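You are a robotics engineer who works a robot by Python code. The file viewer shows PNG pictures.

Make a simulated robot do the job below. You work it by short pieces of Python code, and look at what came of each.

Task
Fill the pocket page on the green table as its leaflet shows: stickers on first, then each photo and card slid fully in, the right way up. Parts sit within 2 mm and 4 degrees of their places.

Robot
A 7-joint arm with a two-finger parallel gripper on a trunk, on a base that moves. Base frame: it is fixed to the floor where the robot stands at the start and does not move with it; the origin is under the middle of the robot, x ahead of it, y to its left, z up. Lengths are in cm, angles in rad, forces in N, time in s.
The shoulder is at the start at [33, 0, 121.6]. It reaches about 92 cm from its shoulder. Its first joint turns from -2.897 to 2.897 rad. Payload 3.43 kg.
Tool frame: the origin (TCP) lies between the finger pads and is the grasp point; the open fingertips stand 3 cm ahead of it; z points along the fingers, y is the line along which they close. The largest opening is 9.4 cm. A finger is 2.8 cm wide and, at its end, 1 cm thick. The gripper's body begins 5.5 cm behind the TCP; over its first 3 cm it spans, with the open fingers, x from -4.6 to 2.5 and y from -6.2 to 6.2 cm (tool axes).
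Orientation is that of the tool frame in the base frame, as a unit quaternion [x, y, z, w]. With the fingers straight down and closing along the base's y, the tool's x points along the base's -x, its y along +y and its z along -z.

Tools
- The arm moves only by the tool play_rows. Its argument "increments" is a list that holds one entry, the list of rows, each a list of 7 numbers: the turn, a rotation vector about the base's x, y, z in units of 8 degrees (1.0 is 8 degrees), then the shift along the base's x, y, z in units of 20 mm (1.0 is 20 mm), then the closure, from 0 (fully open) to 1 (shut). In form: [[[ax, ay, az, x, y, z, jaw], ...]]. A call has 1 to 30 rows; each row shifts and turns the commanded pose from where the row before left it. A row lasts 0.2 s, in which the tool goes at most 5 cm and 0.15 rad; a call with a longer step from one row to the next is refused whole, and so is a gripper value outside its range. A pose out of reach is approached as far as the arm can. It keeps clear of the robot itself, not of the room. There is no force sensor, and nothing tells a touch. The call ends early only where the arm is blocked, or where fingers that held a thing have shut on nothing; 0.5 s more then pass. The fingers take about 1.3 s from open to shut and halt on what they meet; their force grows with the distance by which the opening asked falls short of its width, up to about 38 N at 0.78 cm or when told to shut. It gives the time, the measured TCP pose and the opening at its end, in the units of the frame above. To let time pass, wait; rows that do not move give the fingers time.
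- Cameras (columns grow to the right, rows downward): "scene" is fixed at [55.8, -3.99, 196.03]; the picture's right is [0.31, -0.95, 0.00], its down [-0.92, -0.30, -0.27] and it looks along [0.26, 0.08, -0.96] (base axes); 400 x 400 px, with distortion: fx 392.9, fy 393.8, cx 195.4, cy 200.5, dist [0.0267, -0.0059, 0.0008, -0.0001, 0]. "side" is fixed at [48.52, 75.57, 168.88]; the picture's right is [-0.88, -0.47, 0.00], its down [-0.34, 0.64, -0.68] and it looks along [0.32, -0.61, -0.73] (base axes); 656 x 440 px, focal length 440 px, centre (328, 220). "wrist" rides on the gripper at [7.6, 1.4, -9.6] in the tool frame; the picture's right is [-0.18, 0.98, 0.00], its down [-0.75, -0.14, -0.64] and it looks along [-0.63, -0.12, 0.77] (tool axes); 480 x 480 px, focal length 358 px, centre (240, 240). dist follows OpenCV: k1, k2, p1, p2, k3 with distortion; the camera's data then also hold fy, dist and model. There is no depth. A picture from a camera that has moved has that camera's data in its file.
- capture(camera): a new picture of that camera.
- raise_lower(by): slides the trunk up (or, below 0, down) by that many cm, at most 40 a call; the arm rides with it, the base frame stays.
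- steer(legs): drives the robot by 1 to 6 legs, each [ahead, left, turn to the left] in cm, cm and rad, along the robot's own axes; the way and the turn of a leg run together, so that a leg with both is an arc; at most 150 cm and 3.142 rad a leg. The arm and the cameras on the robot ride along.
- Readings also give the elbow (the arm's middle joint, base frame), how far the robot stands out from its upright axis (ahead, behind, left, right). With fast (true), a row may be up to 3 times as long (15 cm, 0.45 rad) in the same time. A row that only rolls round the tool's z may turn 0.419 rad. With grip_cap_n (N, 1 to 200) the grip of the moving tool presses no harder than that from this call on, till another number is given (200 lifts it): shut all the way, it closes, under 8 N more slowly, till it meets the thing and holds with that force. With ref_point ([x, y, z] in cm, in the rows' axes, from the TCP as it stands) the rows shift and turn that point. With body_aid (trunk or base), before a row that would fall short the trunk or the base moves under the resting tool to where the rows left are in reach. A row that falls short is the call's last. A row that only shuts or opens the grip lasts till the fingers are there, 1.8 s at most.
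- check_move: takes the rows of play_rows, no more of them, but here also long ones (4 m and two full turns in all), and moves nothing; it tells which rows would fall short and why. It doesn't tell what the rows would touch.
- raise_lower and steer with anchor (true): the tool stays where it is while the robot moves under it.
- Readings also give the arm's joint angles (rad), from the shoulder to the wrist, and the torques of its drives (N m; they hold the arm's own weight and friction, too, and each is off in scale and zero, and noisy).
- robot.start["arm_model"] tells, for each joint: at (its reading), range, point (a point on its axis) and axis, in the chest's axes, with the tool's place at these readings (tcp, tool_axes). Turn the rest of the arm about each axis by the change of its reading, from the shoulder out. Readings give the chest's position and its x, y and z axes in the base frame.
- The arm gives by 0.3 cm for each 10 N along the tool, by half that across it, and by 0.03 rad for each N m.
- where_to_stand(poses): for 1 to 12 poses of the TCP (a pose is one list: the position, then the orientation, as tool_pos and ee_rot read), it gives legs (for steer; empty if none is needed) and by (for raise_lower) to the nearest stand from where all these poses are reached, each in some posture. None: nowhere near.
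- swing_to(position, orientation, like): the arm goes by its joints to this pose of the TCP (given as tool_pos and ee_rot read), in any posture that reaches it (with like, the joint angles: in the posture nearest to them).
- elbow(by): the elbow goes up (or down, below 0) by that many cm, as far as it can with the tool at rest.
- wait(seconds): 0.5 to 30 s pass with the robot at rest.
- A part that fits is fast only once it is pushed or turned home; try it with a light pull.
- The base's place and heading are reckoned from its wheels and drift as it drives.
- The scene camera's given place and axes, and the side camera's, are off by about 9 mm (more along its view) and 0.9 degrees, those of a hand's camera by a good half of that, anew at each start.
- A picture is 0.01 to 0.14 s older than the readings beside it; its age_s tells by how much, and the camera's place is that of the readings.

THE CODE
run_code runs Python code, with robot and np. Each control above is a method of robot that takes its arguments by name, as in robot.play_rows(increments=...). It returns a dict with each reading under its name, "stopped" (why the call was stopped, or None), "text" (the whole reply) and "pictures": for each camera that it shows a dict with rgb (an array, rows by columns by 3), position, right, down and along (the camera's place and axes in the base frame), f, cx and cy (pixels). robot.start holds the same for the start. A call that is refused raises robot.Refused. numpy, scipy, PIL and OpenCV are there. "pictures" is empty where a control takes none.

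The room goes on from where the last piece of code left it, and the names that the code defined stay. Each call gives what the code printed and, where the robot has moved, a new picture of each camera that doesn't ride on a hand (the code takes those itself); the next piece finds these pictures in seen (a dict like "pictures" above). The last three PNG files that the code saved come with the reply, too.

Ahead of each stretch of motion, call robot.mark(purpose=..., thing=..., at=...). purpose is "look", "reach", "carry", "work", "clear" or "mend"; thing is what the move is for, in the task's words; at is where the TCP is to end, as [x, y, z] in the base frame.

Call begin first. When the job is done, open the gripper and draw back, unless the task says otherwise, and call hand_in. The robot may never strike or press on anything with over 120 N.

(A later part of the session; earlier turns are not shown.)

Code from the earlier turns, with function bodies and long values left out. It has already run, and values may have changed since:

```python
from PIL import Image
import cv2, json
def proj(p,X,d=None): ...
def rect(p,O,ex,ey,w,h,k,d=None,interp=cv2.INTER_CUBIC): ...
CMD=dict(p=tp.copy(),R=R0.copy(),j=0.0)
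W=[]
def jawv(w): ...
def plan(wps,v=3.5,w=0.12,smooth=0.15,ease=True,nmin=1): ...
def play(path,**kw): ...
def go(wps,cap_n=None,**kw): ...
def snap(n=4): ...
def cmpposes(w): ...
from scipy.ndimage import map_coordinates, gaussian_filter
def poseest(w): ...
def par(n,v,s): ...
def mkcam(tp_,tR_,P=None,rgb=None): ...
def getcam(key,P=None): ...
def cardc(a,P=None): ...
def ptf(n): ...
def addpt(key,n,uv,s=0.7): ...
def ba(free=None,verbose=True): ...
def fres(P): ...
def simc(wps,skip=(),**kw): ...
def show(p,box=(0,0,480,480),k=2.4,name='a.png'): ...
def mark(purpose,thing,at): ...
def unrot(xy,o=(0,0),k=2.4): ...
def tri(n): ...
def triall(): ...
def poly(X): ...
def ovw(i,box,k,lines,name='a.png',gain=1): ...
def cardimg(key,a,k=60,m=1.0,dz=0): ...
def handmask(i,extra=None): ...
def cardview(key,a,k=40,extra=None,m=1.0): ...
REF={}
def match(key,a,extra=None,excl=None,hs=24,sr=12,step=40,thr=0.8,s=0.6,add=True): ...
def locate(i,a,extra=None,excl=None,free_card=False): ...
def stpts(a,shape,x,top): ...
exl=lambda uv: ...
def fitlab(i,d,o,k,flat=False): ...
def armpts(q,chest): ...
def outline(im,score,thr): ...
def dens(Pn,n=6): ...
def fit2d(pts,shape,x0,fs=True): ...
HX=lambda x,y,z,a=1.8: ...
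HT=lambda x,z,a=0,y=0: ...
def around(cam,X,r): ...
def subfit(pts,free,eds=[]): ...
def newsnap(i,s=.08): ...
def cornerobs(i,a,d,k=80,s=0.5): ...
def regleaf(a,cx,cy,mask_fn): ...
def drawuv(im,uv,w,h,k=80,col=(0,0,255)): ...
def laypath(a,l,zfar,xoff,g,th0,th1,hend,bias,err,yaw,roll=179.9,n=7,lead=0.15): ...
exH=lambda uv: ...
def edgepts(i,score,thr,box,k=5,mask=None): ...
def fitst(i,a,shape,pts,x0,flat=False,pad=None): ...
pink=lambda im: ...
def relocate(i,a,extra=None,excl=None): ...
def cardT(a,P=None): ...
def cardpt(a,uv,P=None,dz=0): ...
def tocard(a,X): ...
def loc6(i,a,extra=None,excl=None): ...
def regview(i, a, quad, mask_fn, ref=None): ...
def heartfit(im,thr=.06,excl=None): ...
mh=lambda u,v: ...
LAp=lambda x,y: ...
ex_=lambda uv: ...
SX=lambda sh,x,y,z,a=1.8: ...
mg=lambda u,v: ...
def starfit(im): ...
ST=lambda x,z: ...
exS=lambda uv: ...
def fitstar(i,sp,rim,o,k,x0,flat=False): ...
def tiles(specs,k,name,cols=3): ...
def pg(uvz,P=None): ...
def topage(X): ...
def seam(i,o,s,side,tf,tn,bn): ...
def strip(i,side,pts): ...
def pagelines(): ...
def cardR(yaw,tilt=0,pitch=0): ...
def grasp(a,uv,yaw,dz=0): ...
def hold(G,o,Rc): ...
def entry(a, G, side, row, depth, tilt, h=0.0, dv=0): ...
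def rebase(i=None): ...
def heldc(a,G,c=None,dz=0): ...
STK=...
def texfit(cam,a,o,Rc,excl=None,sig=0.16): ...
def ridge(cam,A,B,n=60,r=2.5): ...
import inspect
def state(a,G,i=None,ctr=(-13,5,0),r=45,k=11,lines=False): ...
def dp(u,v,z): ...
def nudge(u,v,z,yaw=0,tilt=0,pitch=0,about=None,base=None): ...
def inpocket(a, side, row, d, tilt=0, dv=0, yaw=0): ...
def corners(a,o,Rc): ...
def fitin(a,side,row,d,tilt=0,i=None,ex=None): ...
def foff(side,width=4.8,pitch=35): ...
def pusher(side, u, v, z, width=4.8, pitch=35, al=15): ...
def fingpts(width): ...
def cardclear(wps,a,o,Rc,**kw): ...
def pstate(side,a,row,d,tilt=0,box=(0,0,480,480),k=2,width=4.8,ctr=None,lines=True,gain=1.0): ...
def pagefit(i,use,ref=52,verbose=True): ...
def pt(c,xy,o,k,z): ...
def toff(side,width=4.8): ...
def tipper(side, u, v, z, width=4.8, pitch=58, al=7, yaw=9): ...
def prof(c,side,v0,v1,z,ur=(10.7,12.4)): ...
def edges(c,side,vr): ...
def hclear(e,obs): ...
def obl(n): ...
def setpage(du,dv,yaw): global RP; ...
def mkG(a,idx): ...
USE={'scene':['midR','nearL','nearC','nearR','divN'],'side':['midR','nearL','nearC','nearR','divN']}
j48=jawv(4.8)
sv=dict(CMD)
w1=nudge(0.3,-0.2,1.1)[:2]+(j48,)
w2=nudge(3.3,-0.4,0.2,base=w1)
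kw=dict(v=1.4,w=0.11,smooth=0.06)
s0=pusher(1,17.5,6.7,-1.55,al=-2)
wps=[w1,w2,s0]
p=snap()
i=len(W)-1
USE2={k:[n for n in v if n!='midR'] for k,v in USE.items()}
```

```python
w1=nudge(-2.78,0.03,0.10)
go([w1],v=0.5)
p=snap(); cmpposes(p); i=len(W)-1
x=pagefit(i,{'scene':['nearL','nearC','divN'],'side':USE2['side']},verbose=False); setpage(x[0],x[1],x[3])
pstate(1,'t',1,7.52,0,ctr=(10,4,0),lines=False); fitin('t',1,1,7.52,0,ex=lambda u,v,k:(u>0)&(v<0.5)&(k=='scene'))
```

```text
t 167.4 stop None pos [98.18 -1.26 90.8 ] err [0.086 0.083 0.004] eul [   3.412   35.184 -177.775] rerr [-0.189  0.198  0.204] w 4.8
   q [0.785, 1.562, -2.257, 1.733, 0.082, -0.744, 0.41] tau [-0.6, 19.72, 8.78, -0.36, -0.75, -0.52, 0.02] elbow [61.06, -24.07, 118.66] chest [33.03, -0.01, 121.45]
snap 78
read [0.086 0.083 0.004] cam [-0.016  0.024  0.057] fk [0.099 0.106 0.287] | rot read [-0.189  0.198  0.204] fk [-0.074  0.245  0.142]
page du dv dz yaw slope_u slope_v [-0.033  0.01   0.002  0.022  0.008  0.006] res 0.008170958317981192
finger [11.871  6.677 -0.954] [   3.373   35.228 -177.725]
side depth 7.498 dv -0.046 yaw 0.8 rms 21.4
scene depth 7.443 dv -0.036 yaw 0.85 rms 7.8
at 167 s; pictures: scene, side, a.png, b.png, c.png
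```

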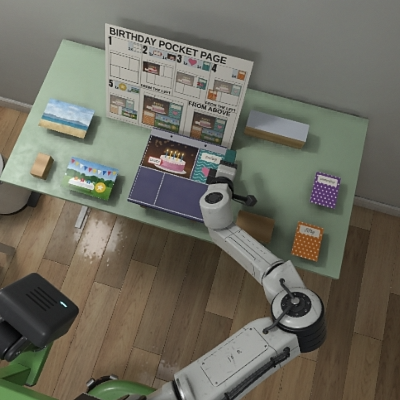

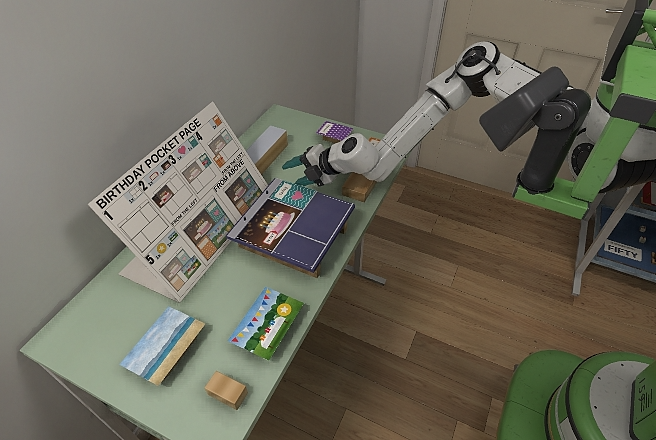

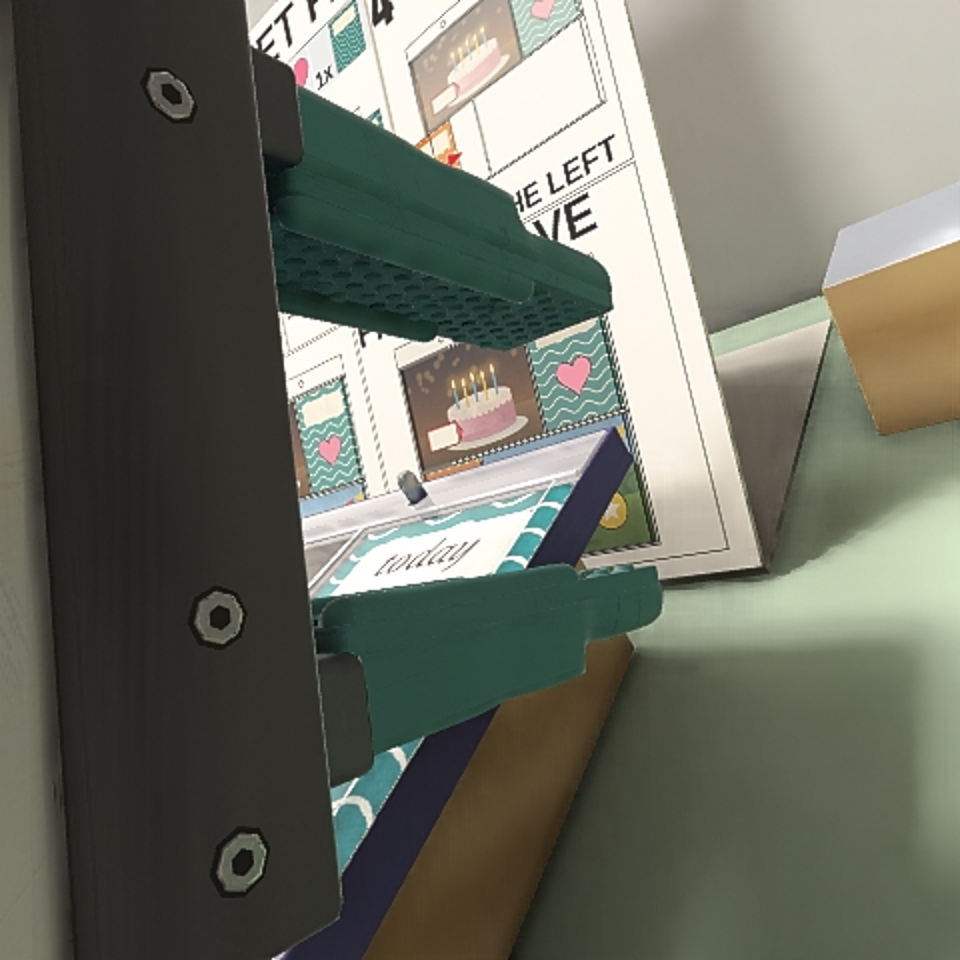

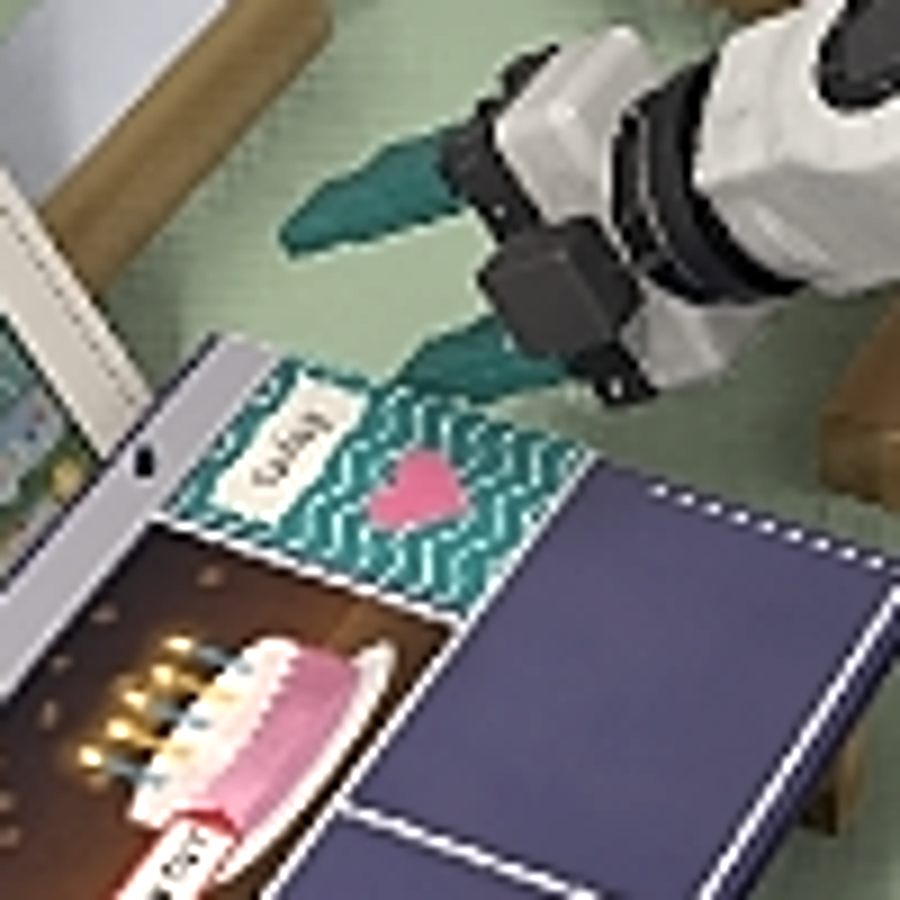

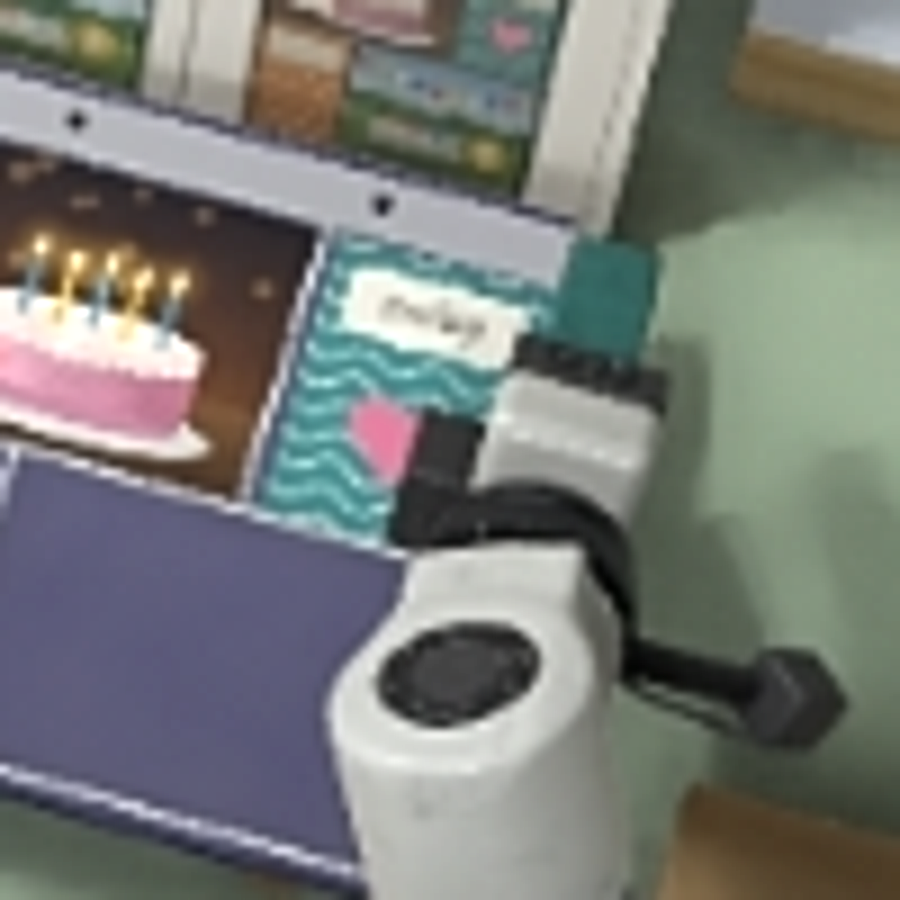

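```python
rebase()
t1=tipper(1,11.78,5.3,0.5)
wps=[nudge(0.7,-0.3,0),t1]; simc(wps)
print([round(float(F[(F[:,2]<0.3),0].min()),2) for F in [topage(p_+fingpts(4.8)@R_.T) for p_,R_,j in plan(wps,v=1.3,w=0.09)]])
mark('reach','teal card',t1[0])
go(wps,v=1.3,w=0.09)
p=snap(); cmpposes(p); i=len(W)-1; c=getcam(('w',i))
print('corner',topage(c['tp']+c['tR']@toff(1)))
q=proj(c,c['tp']+c['tR']@toff(1))[0]; print('corner px upright',480-q[1],q[0])
show(p,(0,0,480,480),2,'a.png'); ovw(i,(140,140,320,300),6,[],'b.png',1.2)
edges(c,1,((0.6,1.6),(2.5,3.5),(11.2,12.2),(-5,-4)))
```

```text
rows 6 qend [ 0.59  1.88 -2.5   1.85  0.65 -0.55  0.14] margin 0.06 [(2.5, ('body', 'page')), (4.6, ('box', 'page')), (6.5, ('flange', 'page')), (7.4, ('capp', 'page')), (8.1, ('body', 'cake'))]
[12.2, 12.5, 12.58, 12.6, 12.62, 12.65, 12.66, 12.66]
t 169.7 stop None pos [93.76 -1.56 89.34] err [ 0.069  0.009 -0.103] eul [ -0.226  57.4   166.907] rerr [-0.025  0.078 -0.042] w 4.8
   q [0.756, 1.676, -2.217, 1.864, 0.74, -0.796, -0.194] tau [-0.89, 19.46, 8.91, -1.53, -1.15, -0.04, 0.14] elbow [62.02, -23.48, 123.23] chest [33.12, 0.04, 121.59]
snap 79
read [ 0.069  0.009 -0.103] cam [-0.24  -0.151 -0.223] fk [-0.035 -0.041 -0.106] | rot read [-0.025  0.078 -0.042] fk [-0.065  0.144 -0.13 ]
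corner [[11.839  5.225  0.348]]
corner px upright 251.95083676743448 176.6525883985331
0.6 1.6 z.07 [(11.13, 21), (11.23, -26), (12.03, 5), (12.11, -31)]  z.227 [(11.3, 22), (11.39, -27)]
2.5 3.5 z.07 [(11.13, 17), (11.22, -22), (12.0, 5), (12.08, -29)]  z.227 [(11.3, 18), (11.39, -23)]
11.2 12.2 z.07 [(11.83, -11), (11.96, -14)]  z.227 [(11.99, -11), (12.11, -13)]
-5 -4 z.07 []  z.227 []
at 170 s; pictures: scene, side, a.png, b.png
```

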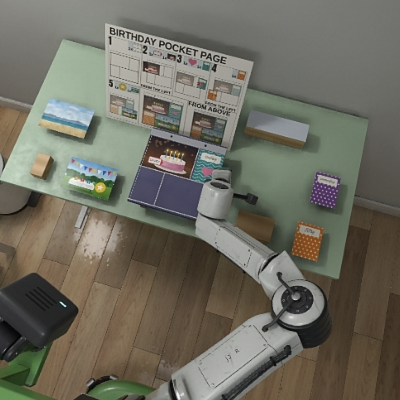

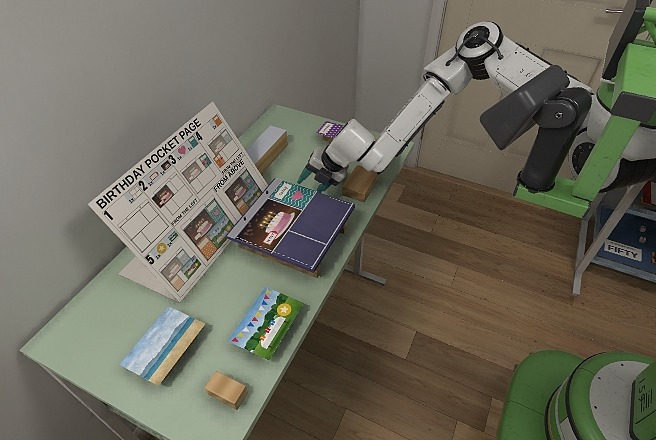

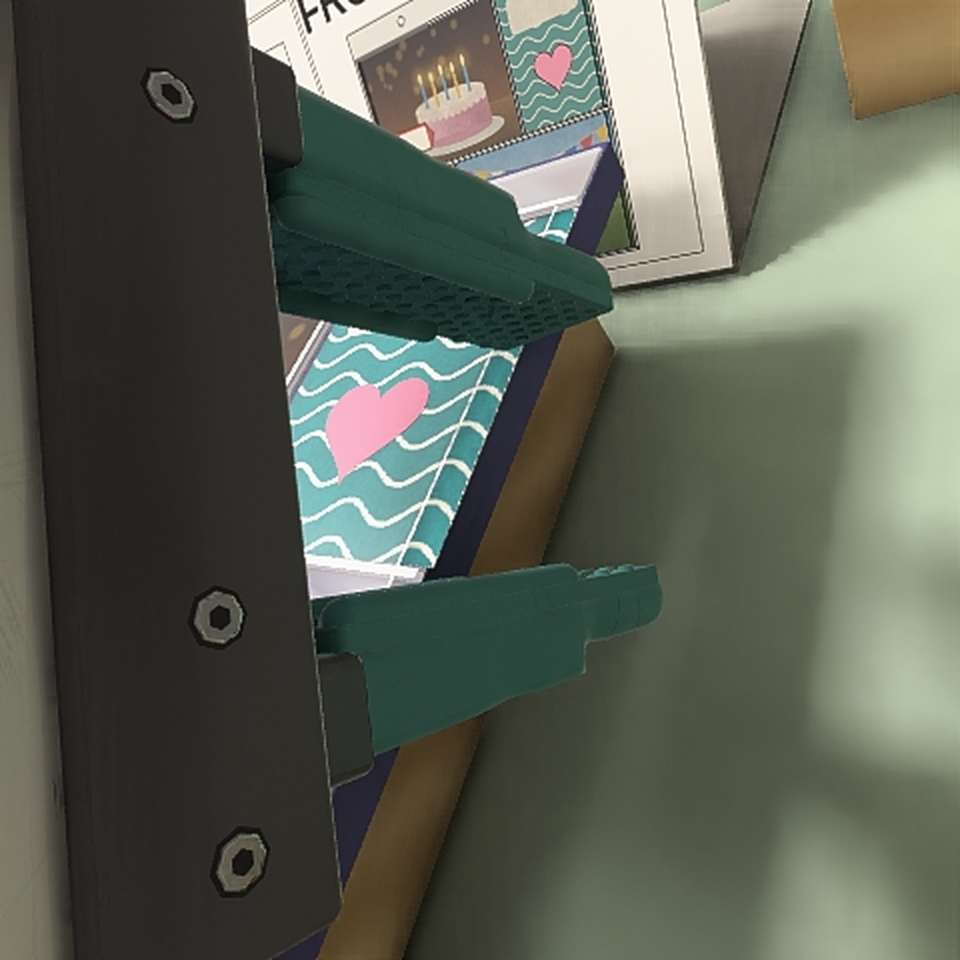

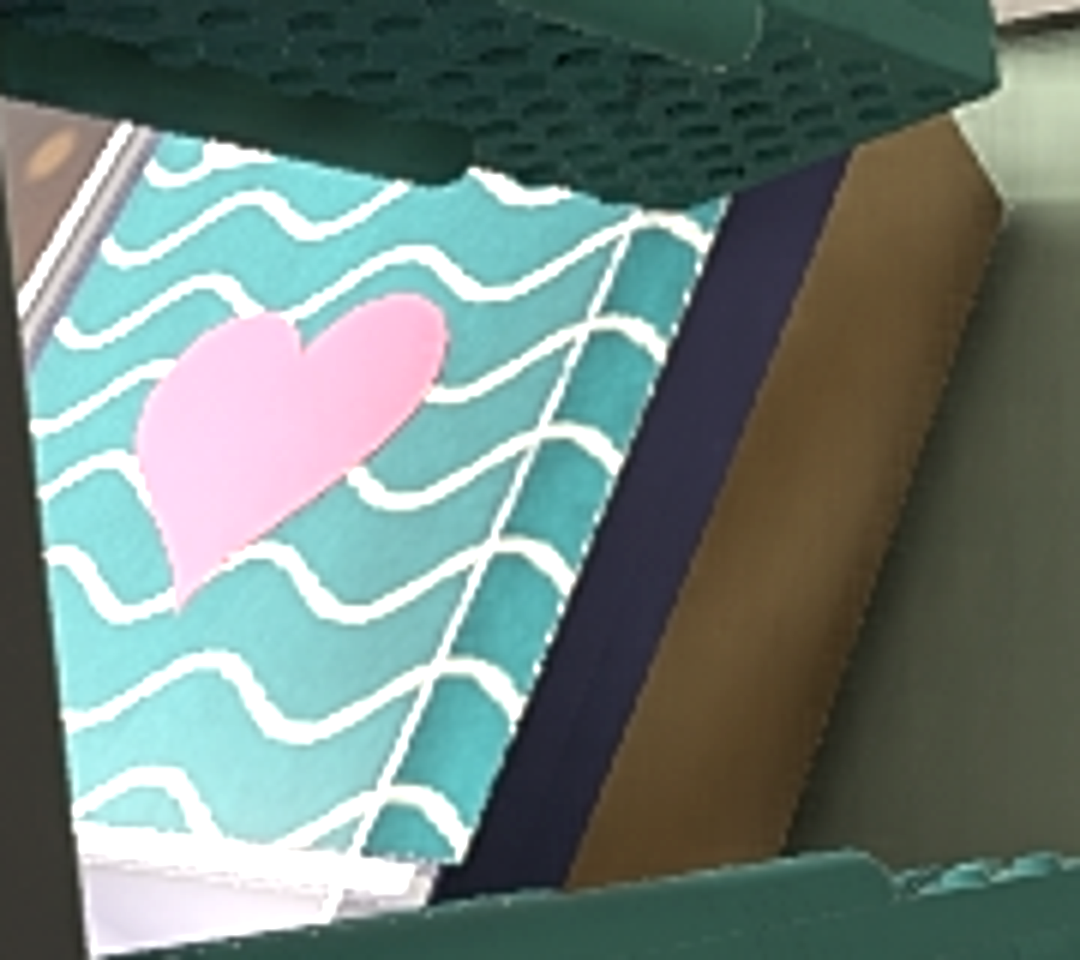

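```python
def profv(c,u0,u1,z,vr):
    vs=np.arange(vr[0],vr[1],0.01); us=np.linspace(u0,u1,30)
    V,U=np.meshgrid(vs,us); q=proj(c,pg(np.c_[U.ravel(),V.ravel(),np.full(U.size,z)]))
    I=np.stack([map_coordinates(c['rgb'][...,k].astype(float),[q[:,1]-.5,q[:,0]-.5],order=1) for k in range(3)],1).reshape(30,-1,3).mean(0)
    g=np.linalg.norm(gaussian_filter(I,(1.5,0),order=(1,0)),axis=1); s=np.sign(gaussian_filter(I.mean(1),1.5,order=1))
    return [(float(round(vs[j],2)),int(round(s[j]*g[j]))) for j in range(2,len(vs)-2) if g[j]>1.5 and g[j]>=g[j-1] and g[j]>g[j+1]]
print('mid',profv(c,9.5,11,0.227,(-0.8,0.8))); print('far',profv(c,10.3,11,0.227,(9.8,11.4)))
print('div',[(float(a),b) for a,b in prof(c,1,4.6,5.6,0.227,(3.2,5.2))])
ovw(i,(130,130,260,300),7,[(pagelines()+[tuple(pg([(u,v,.227) for v in (0,10.6)])) for u in (3.7,3.918)],(255,0,0))],'a.png'); ovw(i,(230,60,330,140),10,[(pagelines(),(255,0,0))],'b.png')
```

```text
mid [(-0.78, 8), (-0.7, 11), (-0.62, 10), (-0.54, 7), (-0.32, -2), (-0.26, 4), (-0.18, 13), (0.03, -14), (0.3, -2), (0.36, -2)]
far [(9.82, 2), (9.91, -9), (10.02, 14), (10.18, -2), (10.3, 12), (10.53, -8)]
div [(3.83, 8), (4.07, -6), (4.22, 7), (4.44, -4), (4.72, 7)]
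at 170 s; pictures: a.png, b.png
```

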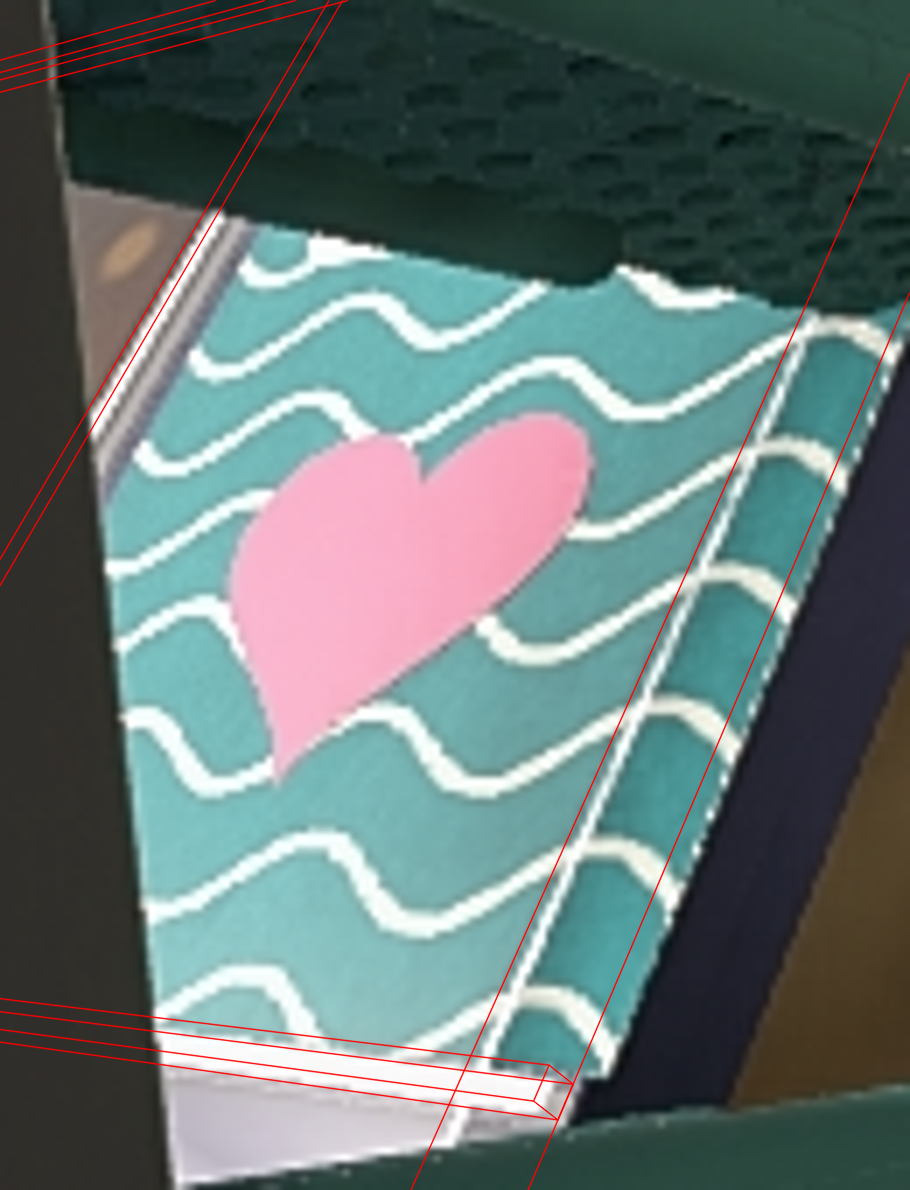

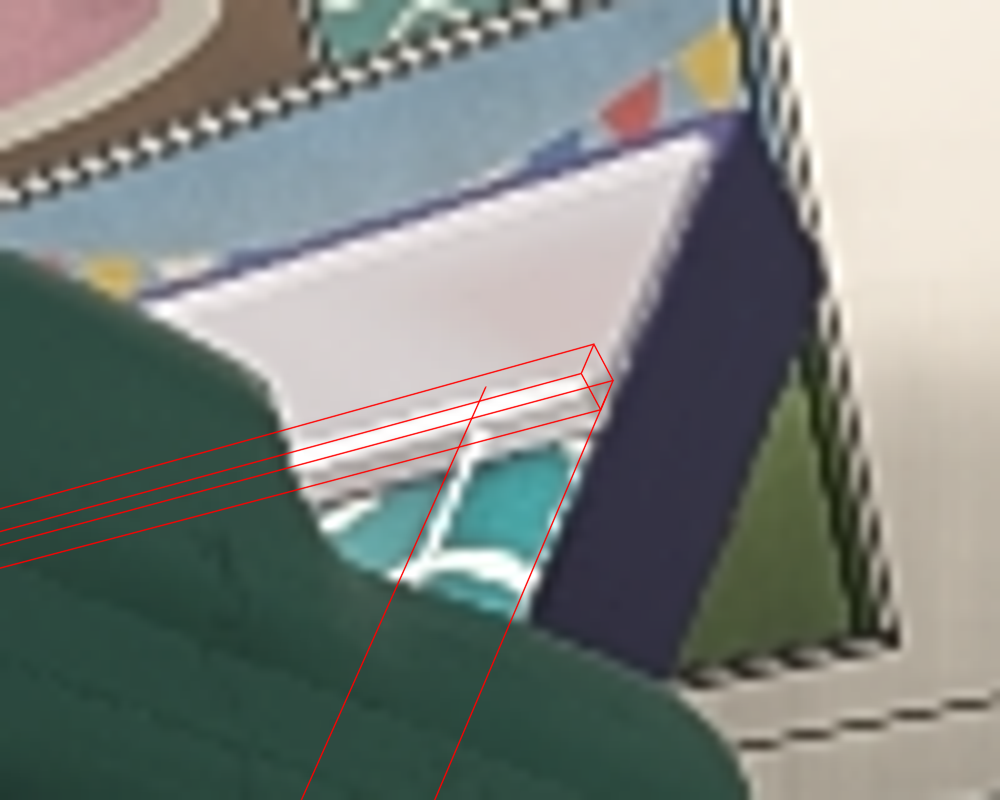

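```python
def drag(side,du,dz,dist,thing):
    w1=nudge(du,0,dz); w2=nudge(-side*dist,0,0,base=w1)
    mark('work',thing,w2[0])
    path=plan([w1],v=0.2); sv=dict(CMD); CMD.update(p=w1[0],R=w1[1]); path+=[path[-1]]+plan([w2],v=0.15); CMD.update(sv)
    play(path)
rebase(); drag(1,-0.06,-0.51,0.48,'teal card')
p=snap(); cmpposes(p); i=len(W)-1; c=getcam(('w',i))
print('corner',topage(c['tp']+c['tR']@toff(1)))
x=pagefit(i,{'scene':['nearL','nearC','divN'],'side':USE2['side']},verbose=False); setpage(x[0],x[1],x[3])
edges(c,1,((0.6,1.6),(2.5,3.5),(9,10))); print('div',[(float(a),b) for a,b in prof(c,1,4.6,5.2,0.227,(3.2,5.2))])
pstate(1,'t',1,7.9,0,box=(130,60,320,300),k=4.5,ctr=(8,4,0),lines=False); fitin('t',1,1,7.9,0,ex=lambda u,v,k:(u>0)&(v<0.5)&(k=='scene'))
```

```text
t 171.8 stop None pos [93.79 -1.24 89.06] err [ 0.193 -0.16   0.272] eul [ -0.402  57.154 166.899] rerr [ 0.03  -0.266 -0.067] w 4.79
   q [0.749, 1.662, -2.215, 1.859, 0.723, -0.805, -0.182] tau [-1.5, 17.61, 7.47, -0.52, -0.69, 0.21, -0.06] elbow [62.27, -23.01, 122.61] chest [33.1, 0.03, 121.59]
snap 80
read [ 0.193 -0.16   0.272] cam [-0.078 -0.095  0.141] fk [ 0.121 -0.02   0.239] | rot read [ 0.03  -0.266 -0.067] fk [ 0.117 -0.303 -0.073]
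corner [[11.382  5.303  0.078]]
page du dv dz yaw slope_u slope_v [-0.033  0.009 -0.001  0.019  0.012 -0.017] res 0.009394296383496781
0.6 1.6 z.07 [(11.04, 23), (11.13, -29), (11.69, -7), (11.87, -17)]  z.227 [(11.21, 22), (11.3, -28)]
2.5 3.5 z.07 [(11.04, 20), (11.13, -25), (11.67, -8), (11.87, -13)]  z.227 [(11.2, 20), (11.3, -24)]
9 10 z.07 [(11.03, 18), (11.14, -19), (11.56, -10), (11.88, -9)]  z.227 [(11.19, 19), (11.3, -21)]
div [(3.88, 4), (4.07, 6), (4.32, 5)]
finger [12.496  0.394 -2.845] [ -0.385  57.15  166.975]
side depth 7.85 dv 0.005 yaw 0.94 rms 21.0
scene depth 7.834 dv 0.02 yaw 1.12 rms 7.0
at 172 s; pictures: scene, side, a.png, b.png, c.png
```

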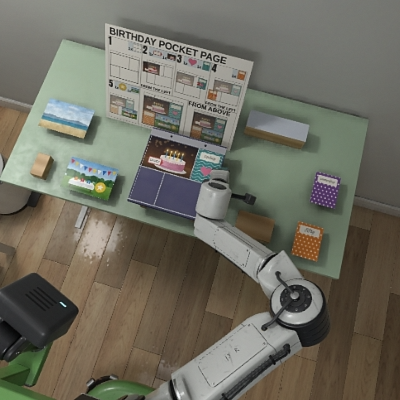

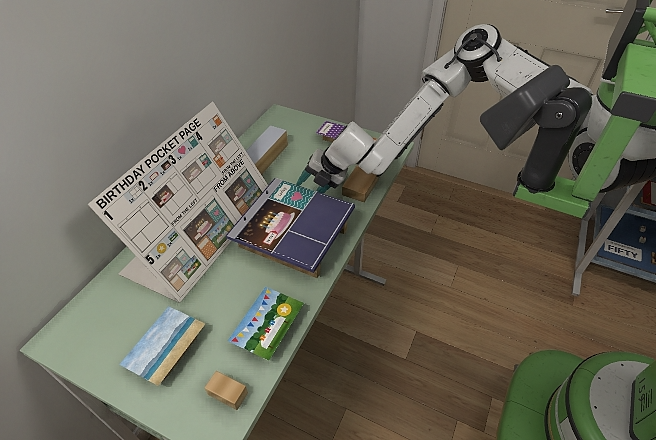

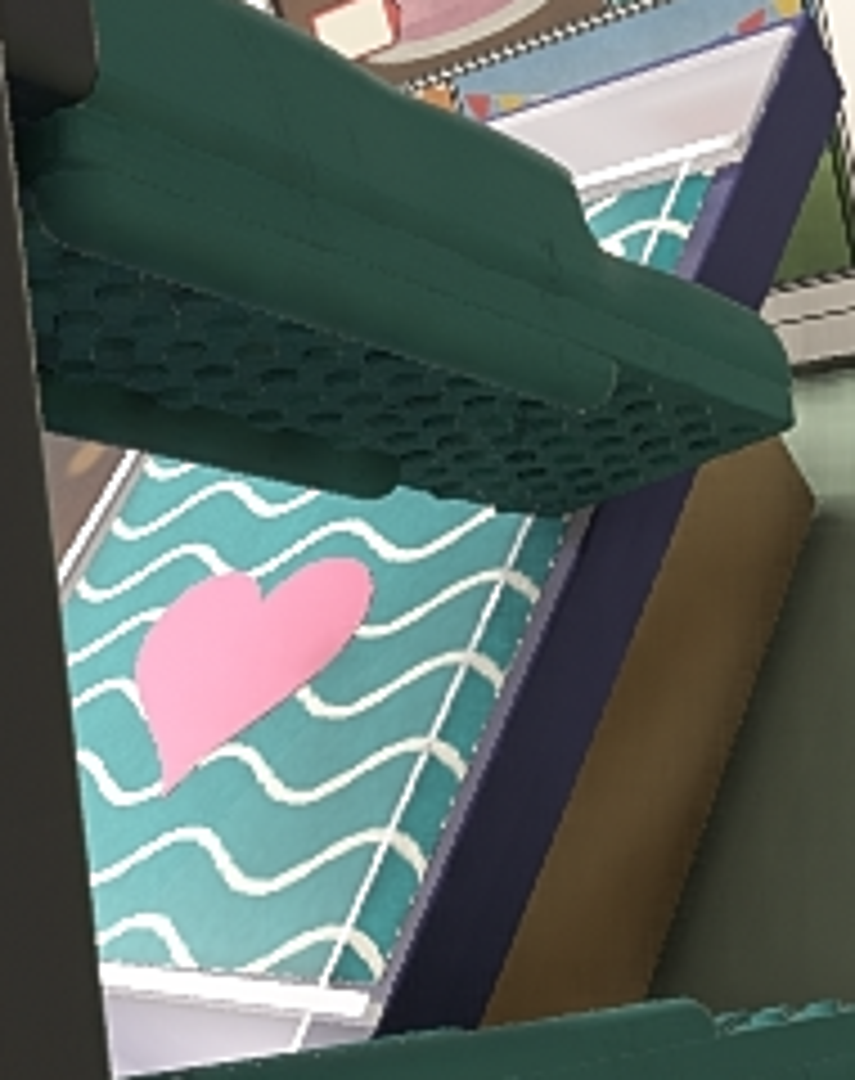

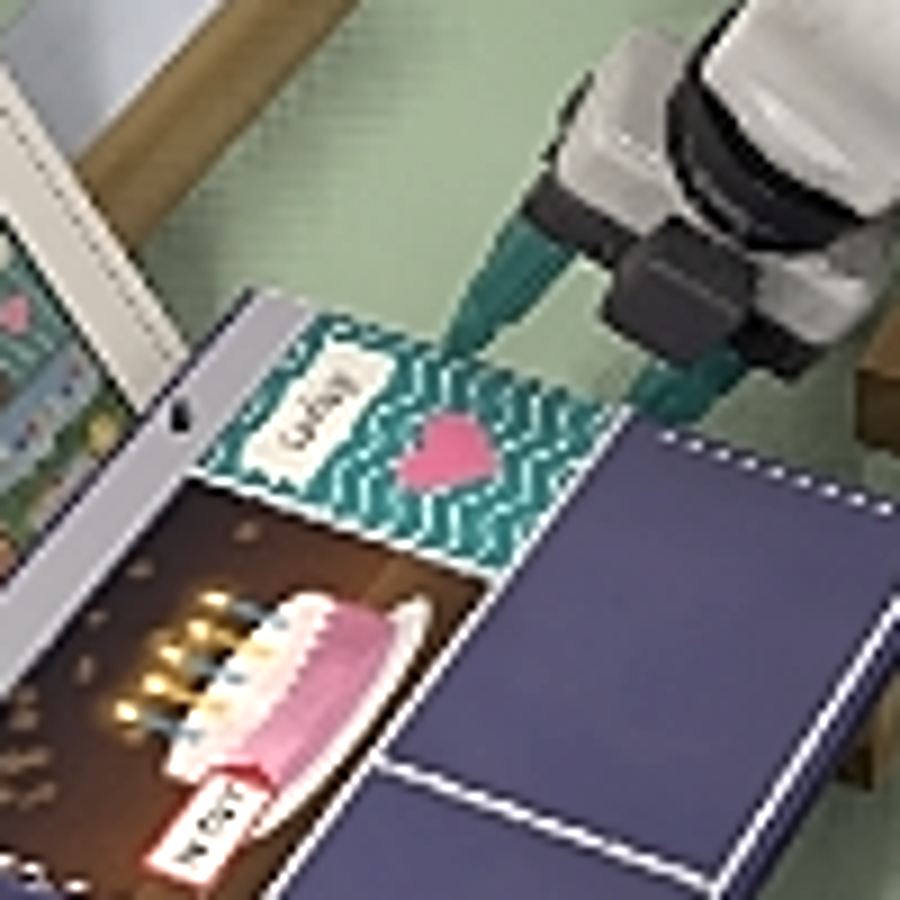

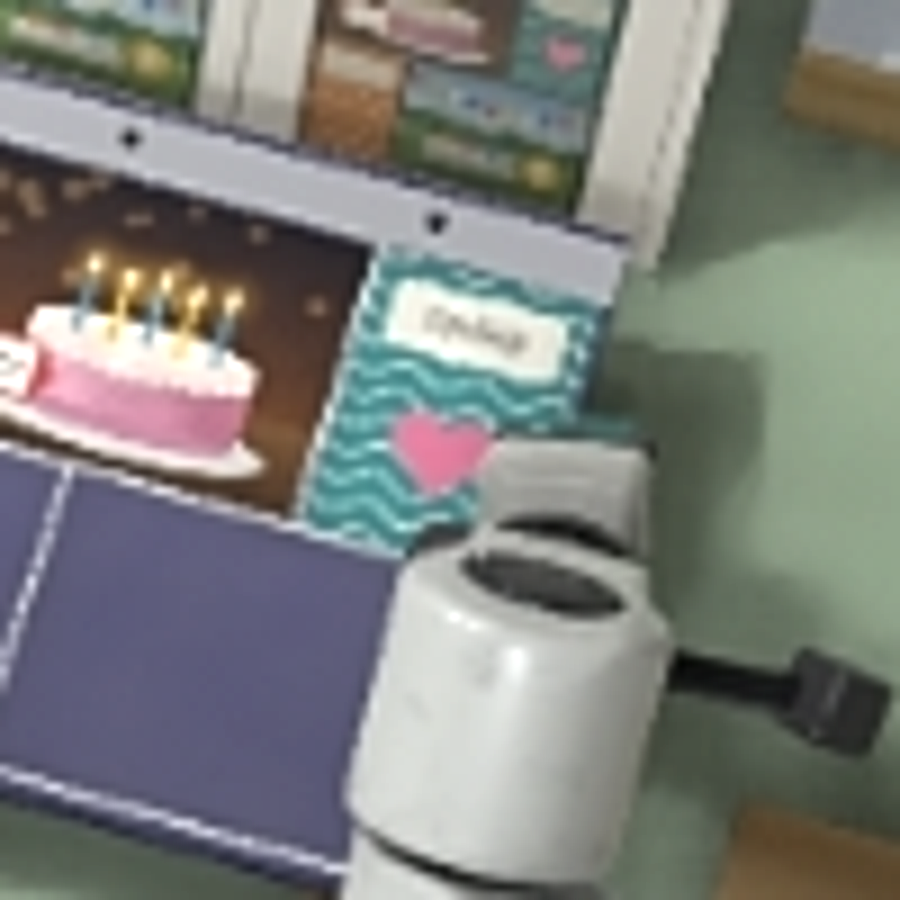

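```python
w1=nudge(-0.07,0,0.03); w2=nudge(0.08,0,0.9,base=w1)
play([w1,w1,w1])
mark('clear','teal card',w2[0]); go([w2],v=0.3)
p=snap(); i=len(W)-1; c=getcam(('w',i))
x=pagefit(i,{'scene':['nearL','nearC','divN'],'side':USE2['side']},verbose=False); setpage(x[0],x[1],x[3])
edges(c,1,((0.6,1.6),(2.5,3.5),(9,10))); print('div',[(float(a),b) for a,b in prof(c,1,4.6,5.2,0.227,(3.2,5.2))])
pstate(1,'t',1,7.9,0,box=(130,60,320,300),k=4.5,ctr=(8,4,0),lines=False); fitin('t',1,1,7.9,0,ex=lambda u,v,k:(u>0)&(v<0.5)&(k=='scene')); fitin('c',-1,1,15.54,0)
print([ (k,type(v[0]),v[0].shape,v[2]) for k,v in REF.items()]); print(STK.keys())
for k in range(len(W)):
    try:
        cc=getcam(('w',k)); q=proj(cc,cardc('o'))
        if (q>0).all() and (q<480).all() and ((cardc('o')-cc['position'])@cc['along']>0).all(): print(k,q.round().tolist())
    except Exception as e: pass
```

```text
t 172.5 stop None pos [93.61 -1.04 88.96] err [ 0.015 -0.03   0.142] eul [ -0.449  57.175 166.945] rerr [ 0.055 -0.246 -0.153] w 4.79
   q [0.747, 1.662, -2.215, 1.859, 0.726, -0.806, -0.183] tau [-1.21, 18.83, 7.88, -0.52, -0.76, 0.11, 0.08] elbow [62.58, -22.79, 122.85] chest [33.11, 0.04, 121.58]
t 173.8 stop None pos [93.74 -1.18 89.93] err [ 0.142 -0.09   0.212] eul [ -0.483  57.329 166.912] rerr [ 0.038 -0.091 -0.158] w 4.79
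   q [0.75, 1.681, -2.206, 1.871, 0.749, -0.808, -0.192] tau [-0.59, 19.84, 8.5, -0.49, -1.02, -0.08, 0.09] elbow [62.07, -23.12, 123.5] chest [33.11, 0.04, 121.58]
snap 81
page du dv dz yaw slope_u slope_v [-0.035  0.011 -0.004 -0.019  0.032 -0.096] res 0.00893074014842003
0.6 1.6 z.07 [(11.07, 22), (11.17, -29), (11.27, 4), (11.7, -6), (11.89, -18)]  z.227 [(11.22, 21), (11.32, -28)]
2.5 3.5 z.07 [(11.07, 20), (11.16, -24), (11.68, -8), (11.88, -13)]  z.227 [(11.22, 21), (11.31, -24)]
9 10 z.07 [(11.07, 7), (11.17, -7), (11.57, -6), (11.9, -10)]  z.227 [(11.22, 11), (11.32, -11)]
div [(3.25, 3), (3.67, 19), (3.91, -15), (4.06, 6), (4.21, -2), (4.36, 3)]
finger [12.44   0.395 -1.999] [ -0.389  57.321 166.946]
side depth 7.851 dv 0.015 yaw 0.95 rms 21.1
scene depth 7.834 dv 0.029 yaw 1.07 rms 7.6
side depth 15.493 dv -0.1 yaw 0.1 rms 14.3
scene depth 15.539 dv -0.078 yaw 0.23 rms 7.9
[('c', <class 'numpy.ndarray'>, (488, 688, 3), (8.6, 6.1)), ('t', <class 'numpy.ndarray'>, (488, 384, 3), (4.8, 6.1)), ('g', <class 'numpy.ndarray'>, (488, 688, 3), (8.6, 6.1))]
dict_keys(['c', 't', 'g', 'o'])
0 [[321.0, 271.0], [274.0, 278.0], [263.0, 230.0], [316.0, 221.0]]
1 [[145.0, 230.0], [126.0, 284.0], [16.0, 278.0], [25.0, 213.0]]
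at 174 s; pictures: scene, side, a.png, b.png, c.png
```

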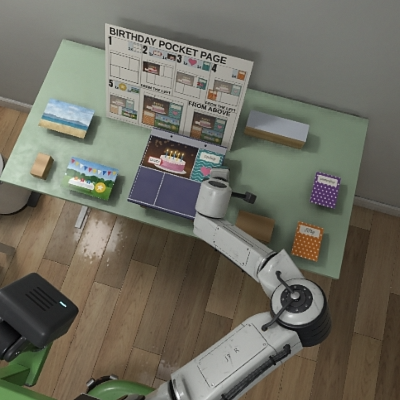

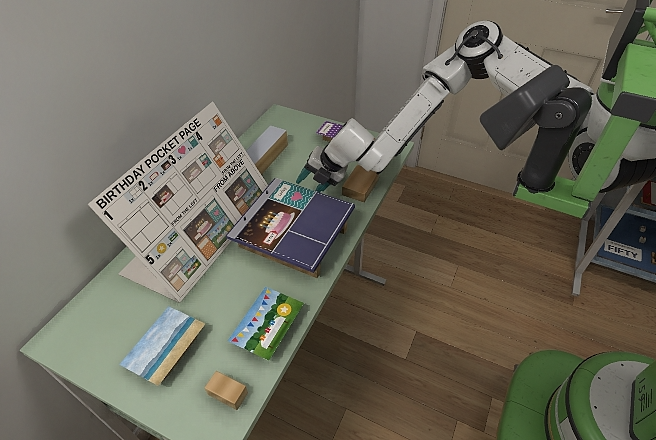

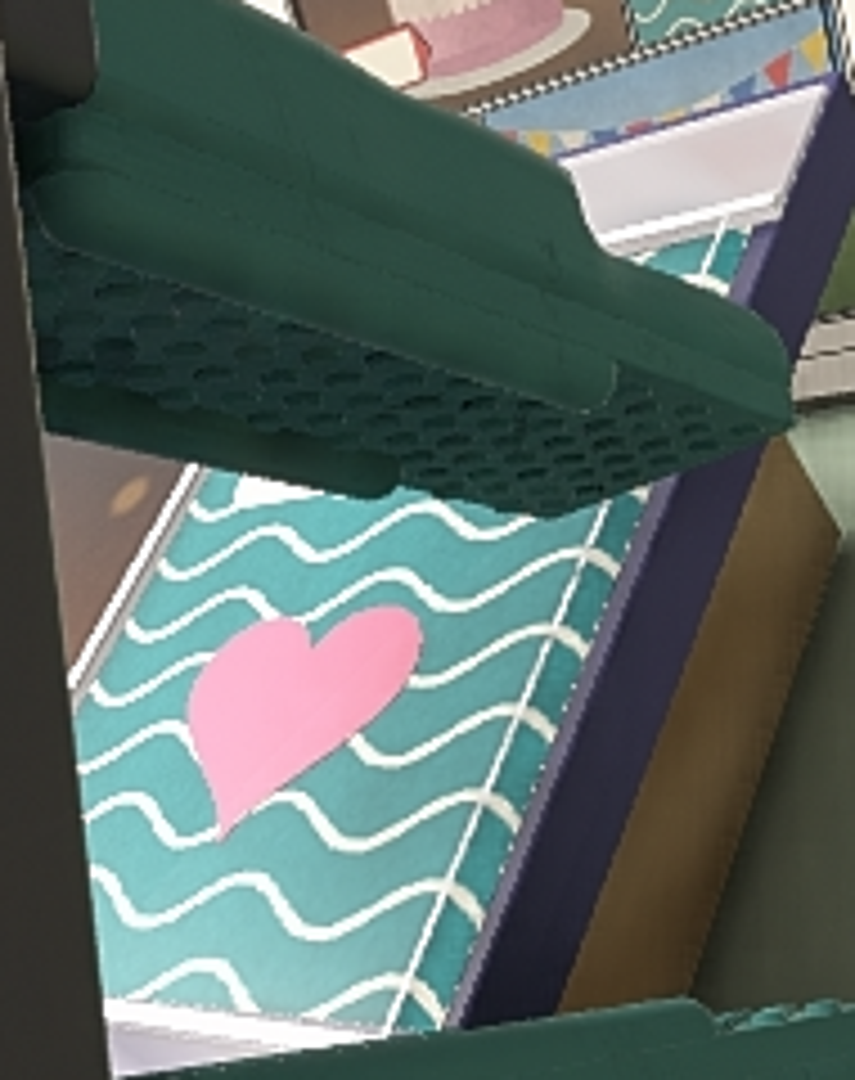

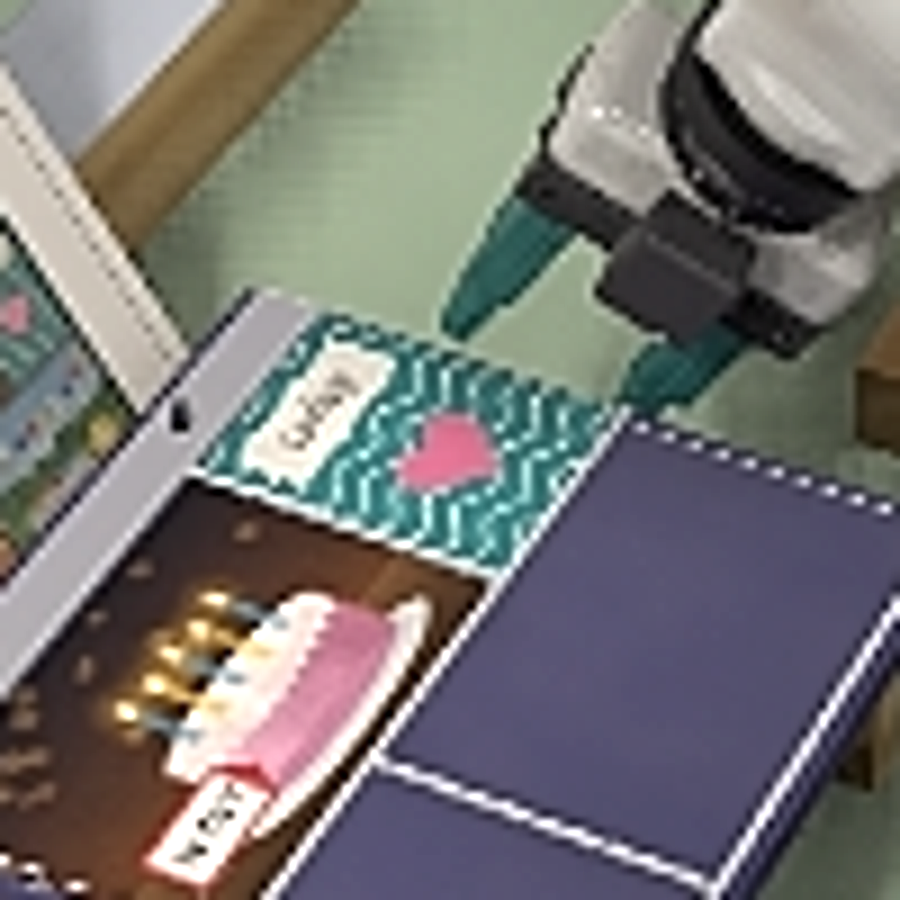

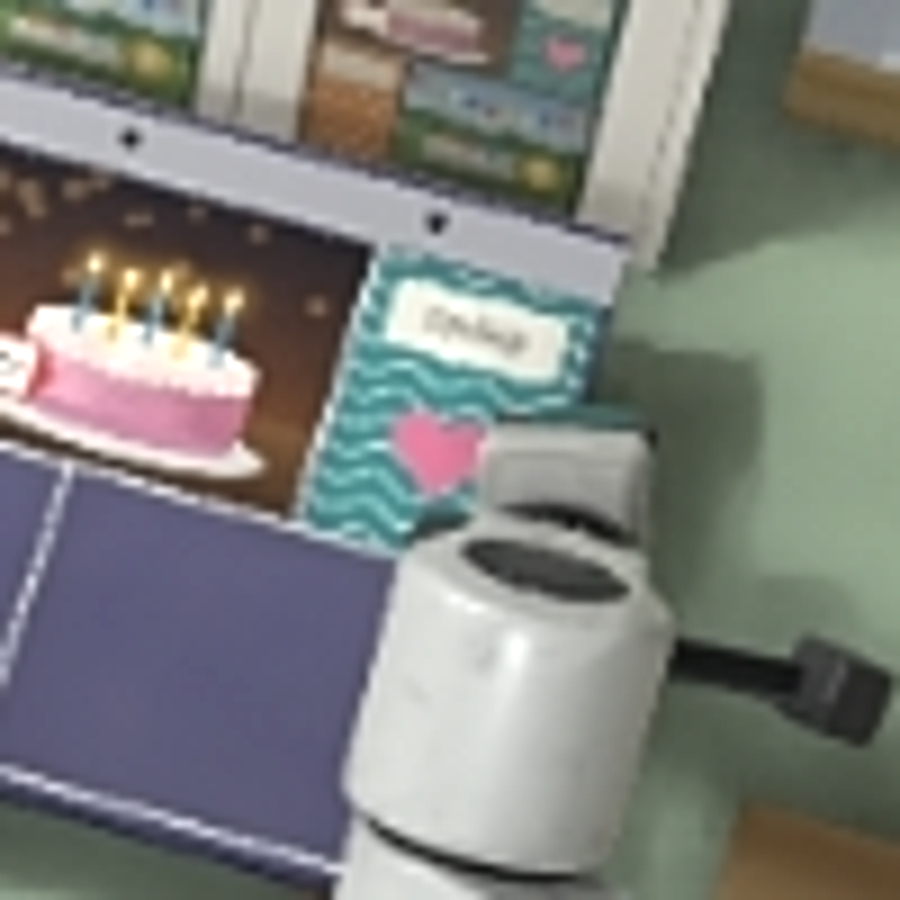

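```python
import types
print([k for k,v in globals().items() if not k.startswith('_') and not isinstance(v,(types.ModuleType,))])
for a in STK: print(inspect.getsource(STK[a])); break
cc=getcam(('w',1)); w_,h_=4.8,6.1; O_,A,B=cardpt('o',[(-w_,h_),(-w_+1,h_),(-w_,h_-1)])
im=rect(cc,O_,A-O_,B-O_,2*w_+1e-6,2*h_+1e-6,40); im2=im.copy(); cv2.rectangle(im2,(40,41),(344,447),(0,0,255),1)
Image.fromarray(np.hstack([im,im2])).resize((768*2,488*2),Image.BICUBIC).save('a.png')
```

```text
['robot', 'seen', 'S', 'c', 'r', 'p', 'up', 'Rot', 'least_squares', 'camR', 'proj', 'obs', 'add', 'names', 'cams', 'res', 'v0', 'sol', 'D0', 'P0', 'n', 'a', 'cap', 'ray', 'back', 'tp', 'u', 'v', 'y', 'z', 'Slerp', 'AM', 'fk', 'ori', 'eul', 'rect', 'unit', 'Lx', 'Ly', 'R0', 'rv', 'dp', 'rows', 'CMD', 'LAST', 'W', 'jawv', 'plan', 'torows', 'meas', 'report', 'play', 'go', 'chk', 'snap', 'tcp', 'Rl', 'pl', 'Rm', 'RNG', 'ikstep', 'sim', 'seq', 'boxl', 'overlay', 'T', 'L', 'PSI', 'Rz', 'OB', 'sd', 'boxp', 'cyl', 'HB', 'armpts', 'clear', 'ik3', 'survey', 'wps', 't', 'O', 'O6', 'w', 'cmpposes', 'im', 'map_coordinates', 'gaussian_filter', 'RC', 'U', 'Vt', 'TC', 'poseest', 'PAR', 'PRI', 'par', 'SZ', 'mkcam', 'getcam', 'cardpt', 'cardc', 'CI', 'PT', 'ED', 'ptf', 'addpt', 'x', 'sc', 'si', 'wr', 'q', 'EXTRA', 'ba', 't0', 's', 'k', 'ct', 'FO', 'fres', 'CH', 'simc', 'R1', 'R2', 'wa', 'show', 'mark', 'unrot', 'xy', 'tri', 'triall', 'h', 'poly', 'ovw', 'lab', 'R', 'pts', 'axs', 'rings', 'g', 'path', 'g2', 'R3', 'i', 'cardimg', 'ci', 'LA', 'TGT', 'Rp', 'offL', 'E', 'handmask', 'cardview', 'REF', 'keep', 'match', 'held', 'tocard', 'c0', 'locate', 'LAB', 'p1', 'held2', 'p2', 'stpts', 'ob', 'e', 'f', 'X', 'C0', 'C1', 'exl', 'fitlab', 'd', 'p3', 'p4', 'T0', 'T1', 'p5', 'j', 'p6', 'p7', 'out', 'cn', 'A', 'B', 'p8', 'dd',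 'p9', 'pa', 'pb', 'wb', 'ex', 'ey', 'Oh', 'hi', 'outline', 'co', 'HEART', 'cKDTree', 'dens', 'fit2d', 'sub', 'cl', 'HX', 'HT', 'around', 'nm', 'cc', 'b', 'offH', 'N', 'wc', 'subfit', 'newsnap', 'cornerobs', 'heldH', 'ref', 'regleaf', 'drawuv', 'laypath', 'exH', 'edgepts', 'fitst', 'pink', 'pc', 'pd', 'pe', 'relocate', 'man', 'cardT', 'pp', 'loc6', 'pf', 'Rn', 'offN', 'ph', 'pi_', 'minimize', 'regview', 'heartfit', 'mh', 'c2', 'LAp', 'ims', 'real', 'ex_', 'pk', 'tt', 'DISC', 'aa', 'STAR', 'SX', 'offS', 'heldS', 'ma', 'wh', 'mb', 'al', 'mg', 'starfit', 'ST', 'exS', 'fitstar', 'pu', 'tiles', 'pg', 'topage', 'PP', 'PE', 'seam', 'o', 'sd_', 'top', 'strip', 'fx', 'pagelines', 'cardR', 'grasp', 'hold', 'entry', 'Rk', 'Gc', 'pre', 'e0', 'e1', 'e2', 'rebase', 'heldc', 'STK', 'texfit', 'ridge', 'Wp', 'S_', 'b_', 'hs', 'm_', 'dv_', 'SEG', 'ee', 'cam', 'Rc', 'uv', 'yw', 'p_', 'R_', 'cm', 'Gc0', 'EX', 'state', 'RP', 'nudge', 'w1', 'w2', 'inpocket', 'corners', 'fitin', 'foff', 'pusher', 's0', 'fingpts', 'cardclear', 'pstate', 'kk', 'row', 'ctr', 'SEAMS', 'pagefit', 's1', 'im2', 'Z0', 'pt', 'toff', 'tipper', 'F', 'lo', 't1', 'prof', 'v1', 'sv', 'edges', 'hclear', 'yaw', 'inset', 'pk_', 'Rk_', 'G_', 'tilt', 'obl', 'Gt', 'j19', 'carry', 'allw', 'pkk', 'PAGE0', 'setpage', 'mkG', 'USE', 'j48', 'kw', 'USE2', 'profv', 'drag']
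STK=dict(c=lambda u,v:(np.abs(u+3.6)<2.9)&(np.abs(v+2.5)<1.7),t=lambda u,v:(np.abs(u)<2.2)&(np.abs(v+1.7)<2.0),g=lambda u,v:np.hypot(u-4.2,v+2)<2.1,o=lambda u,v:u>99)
at 174 s; pictures: a.png
```

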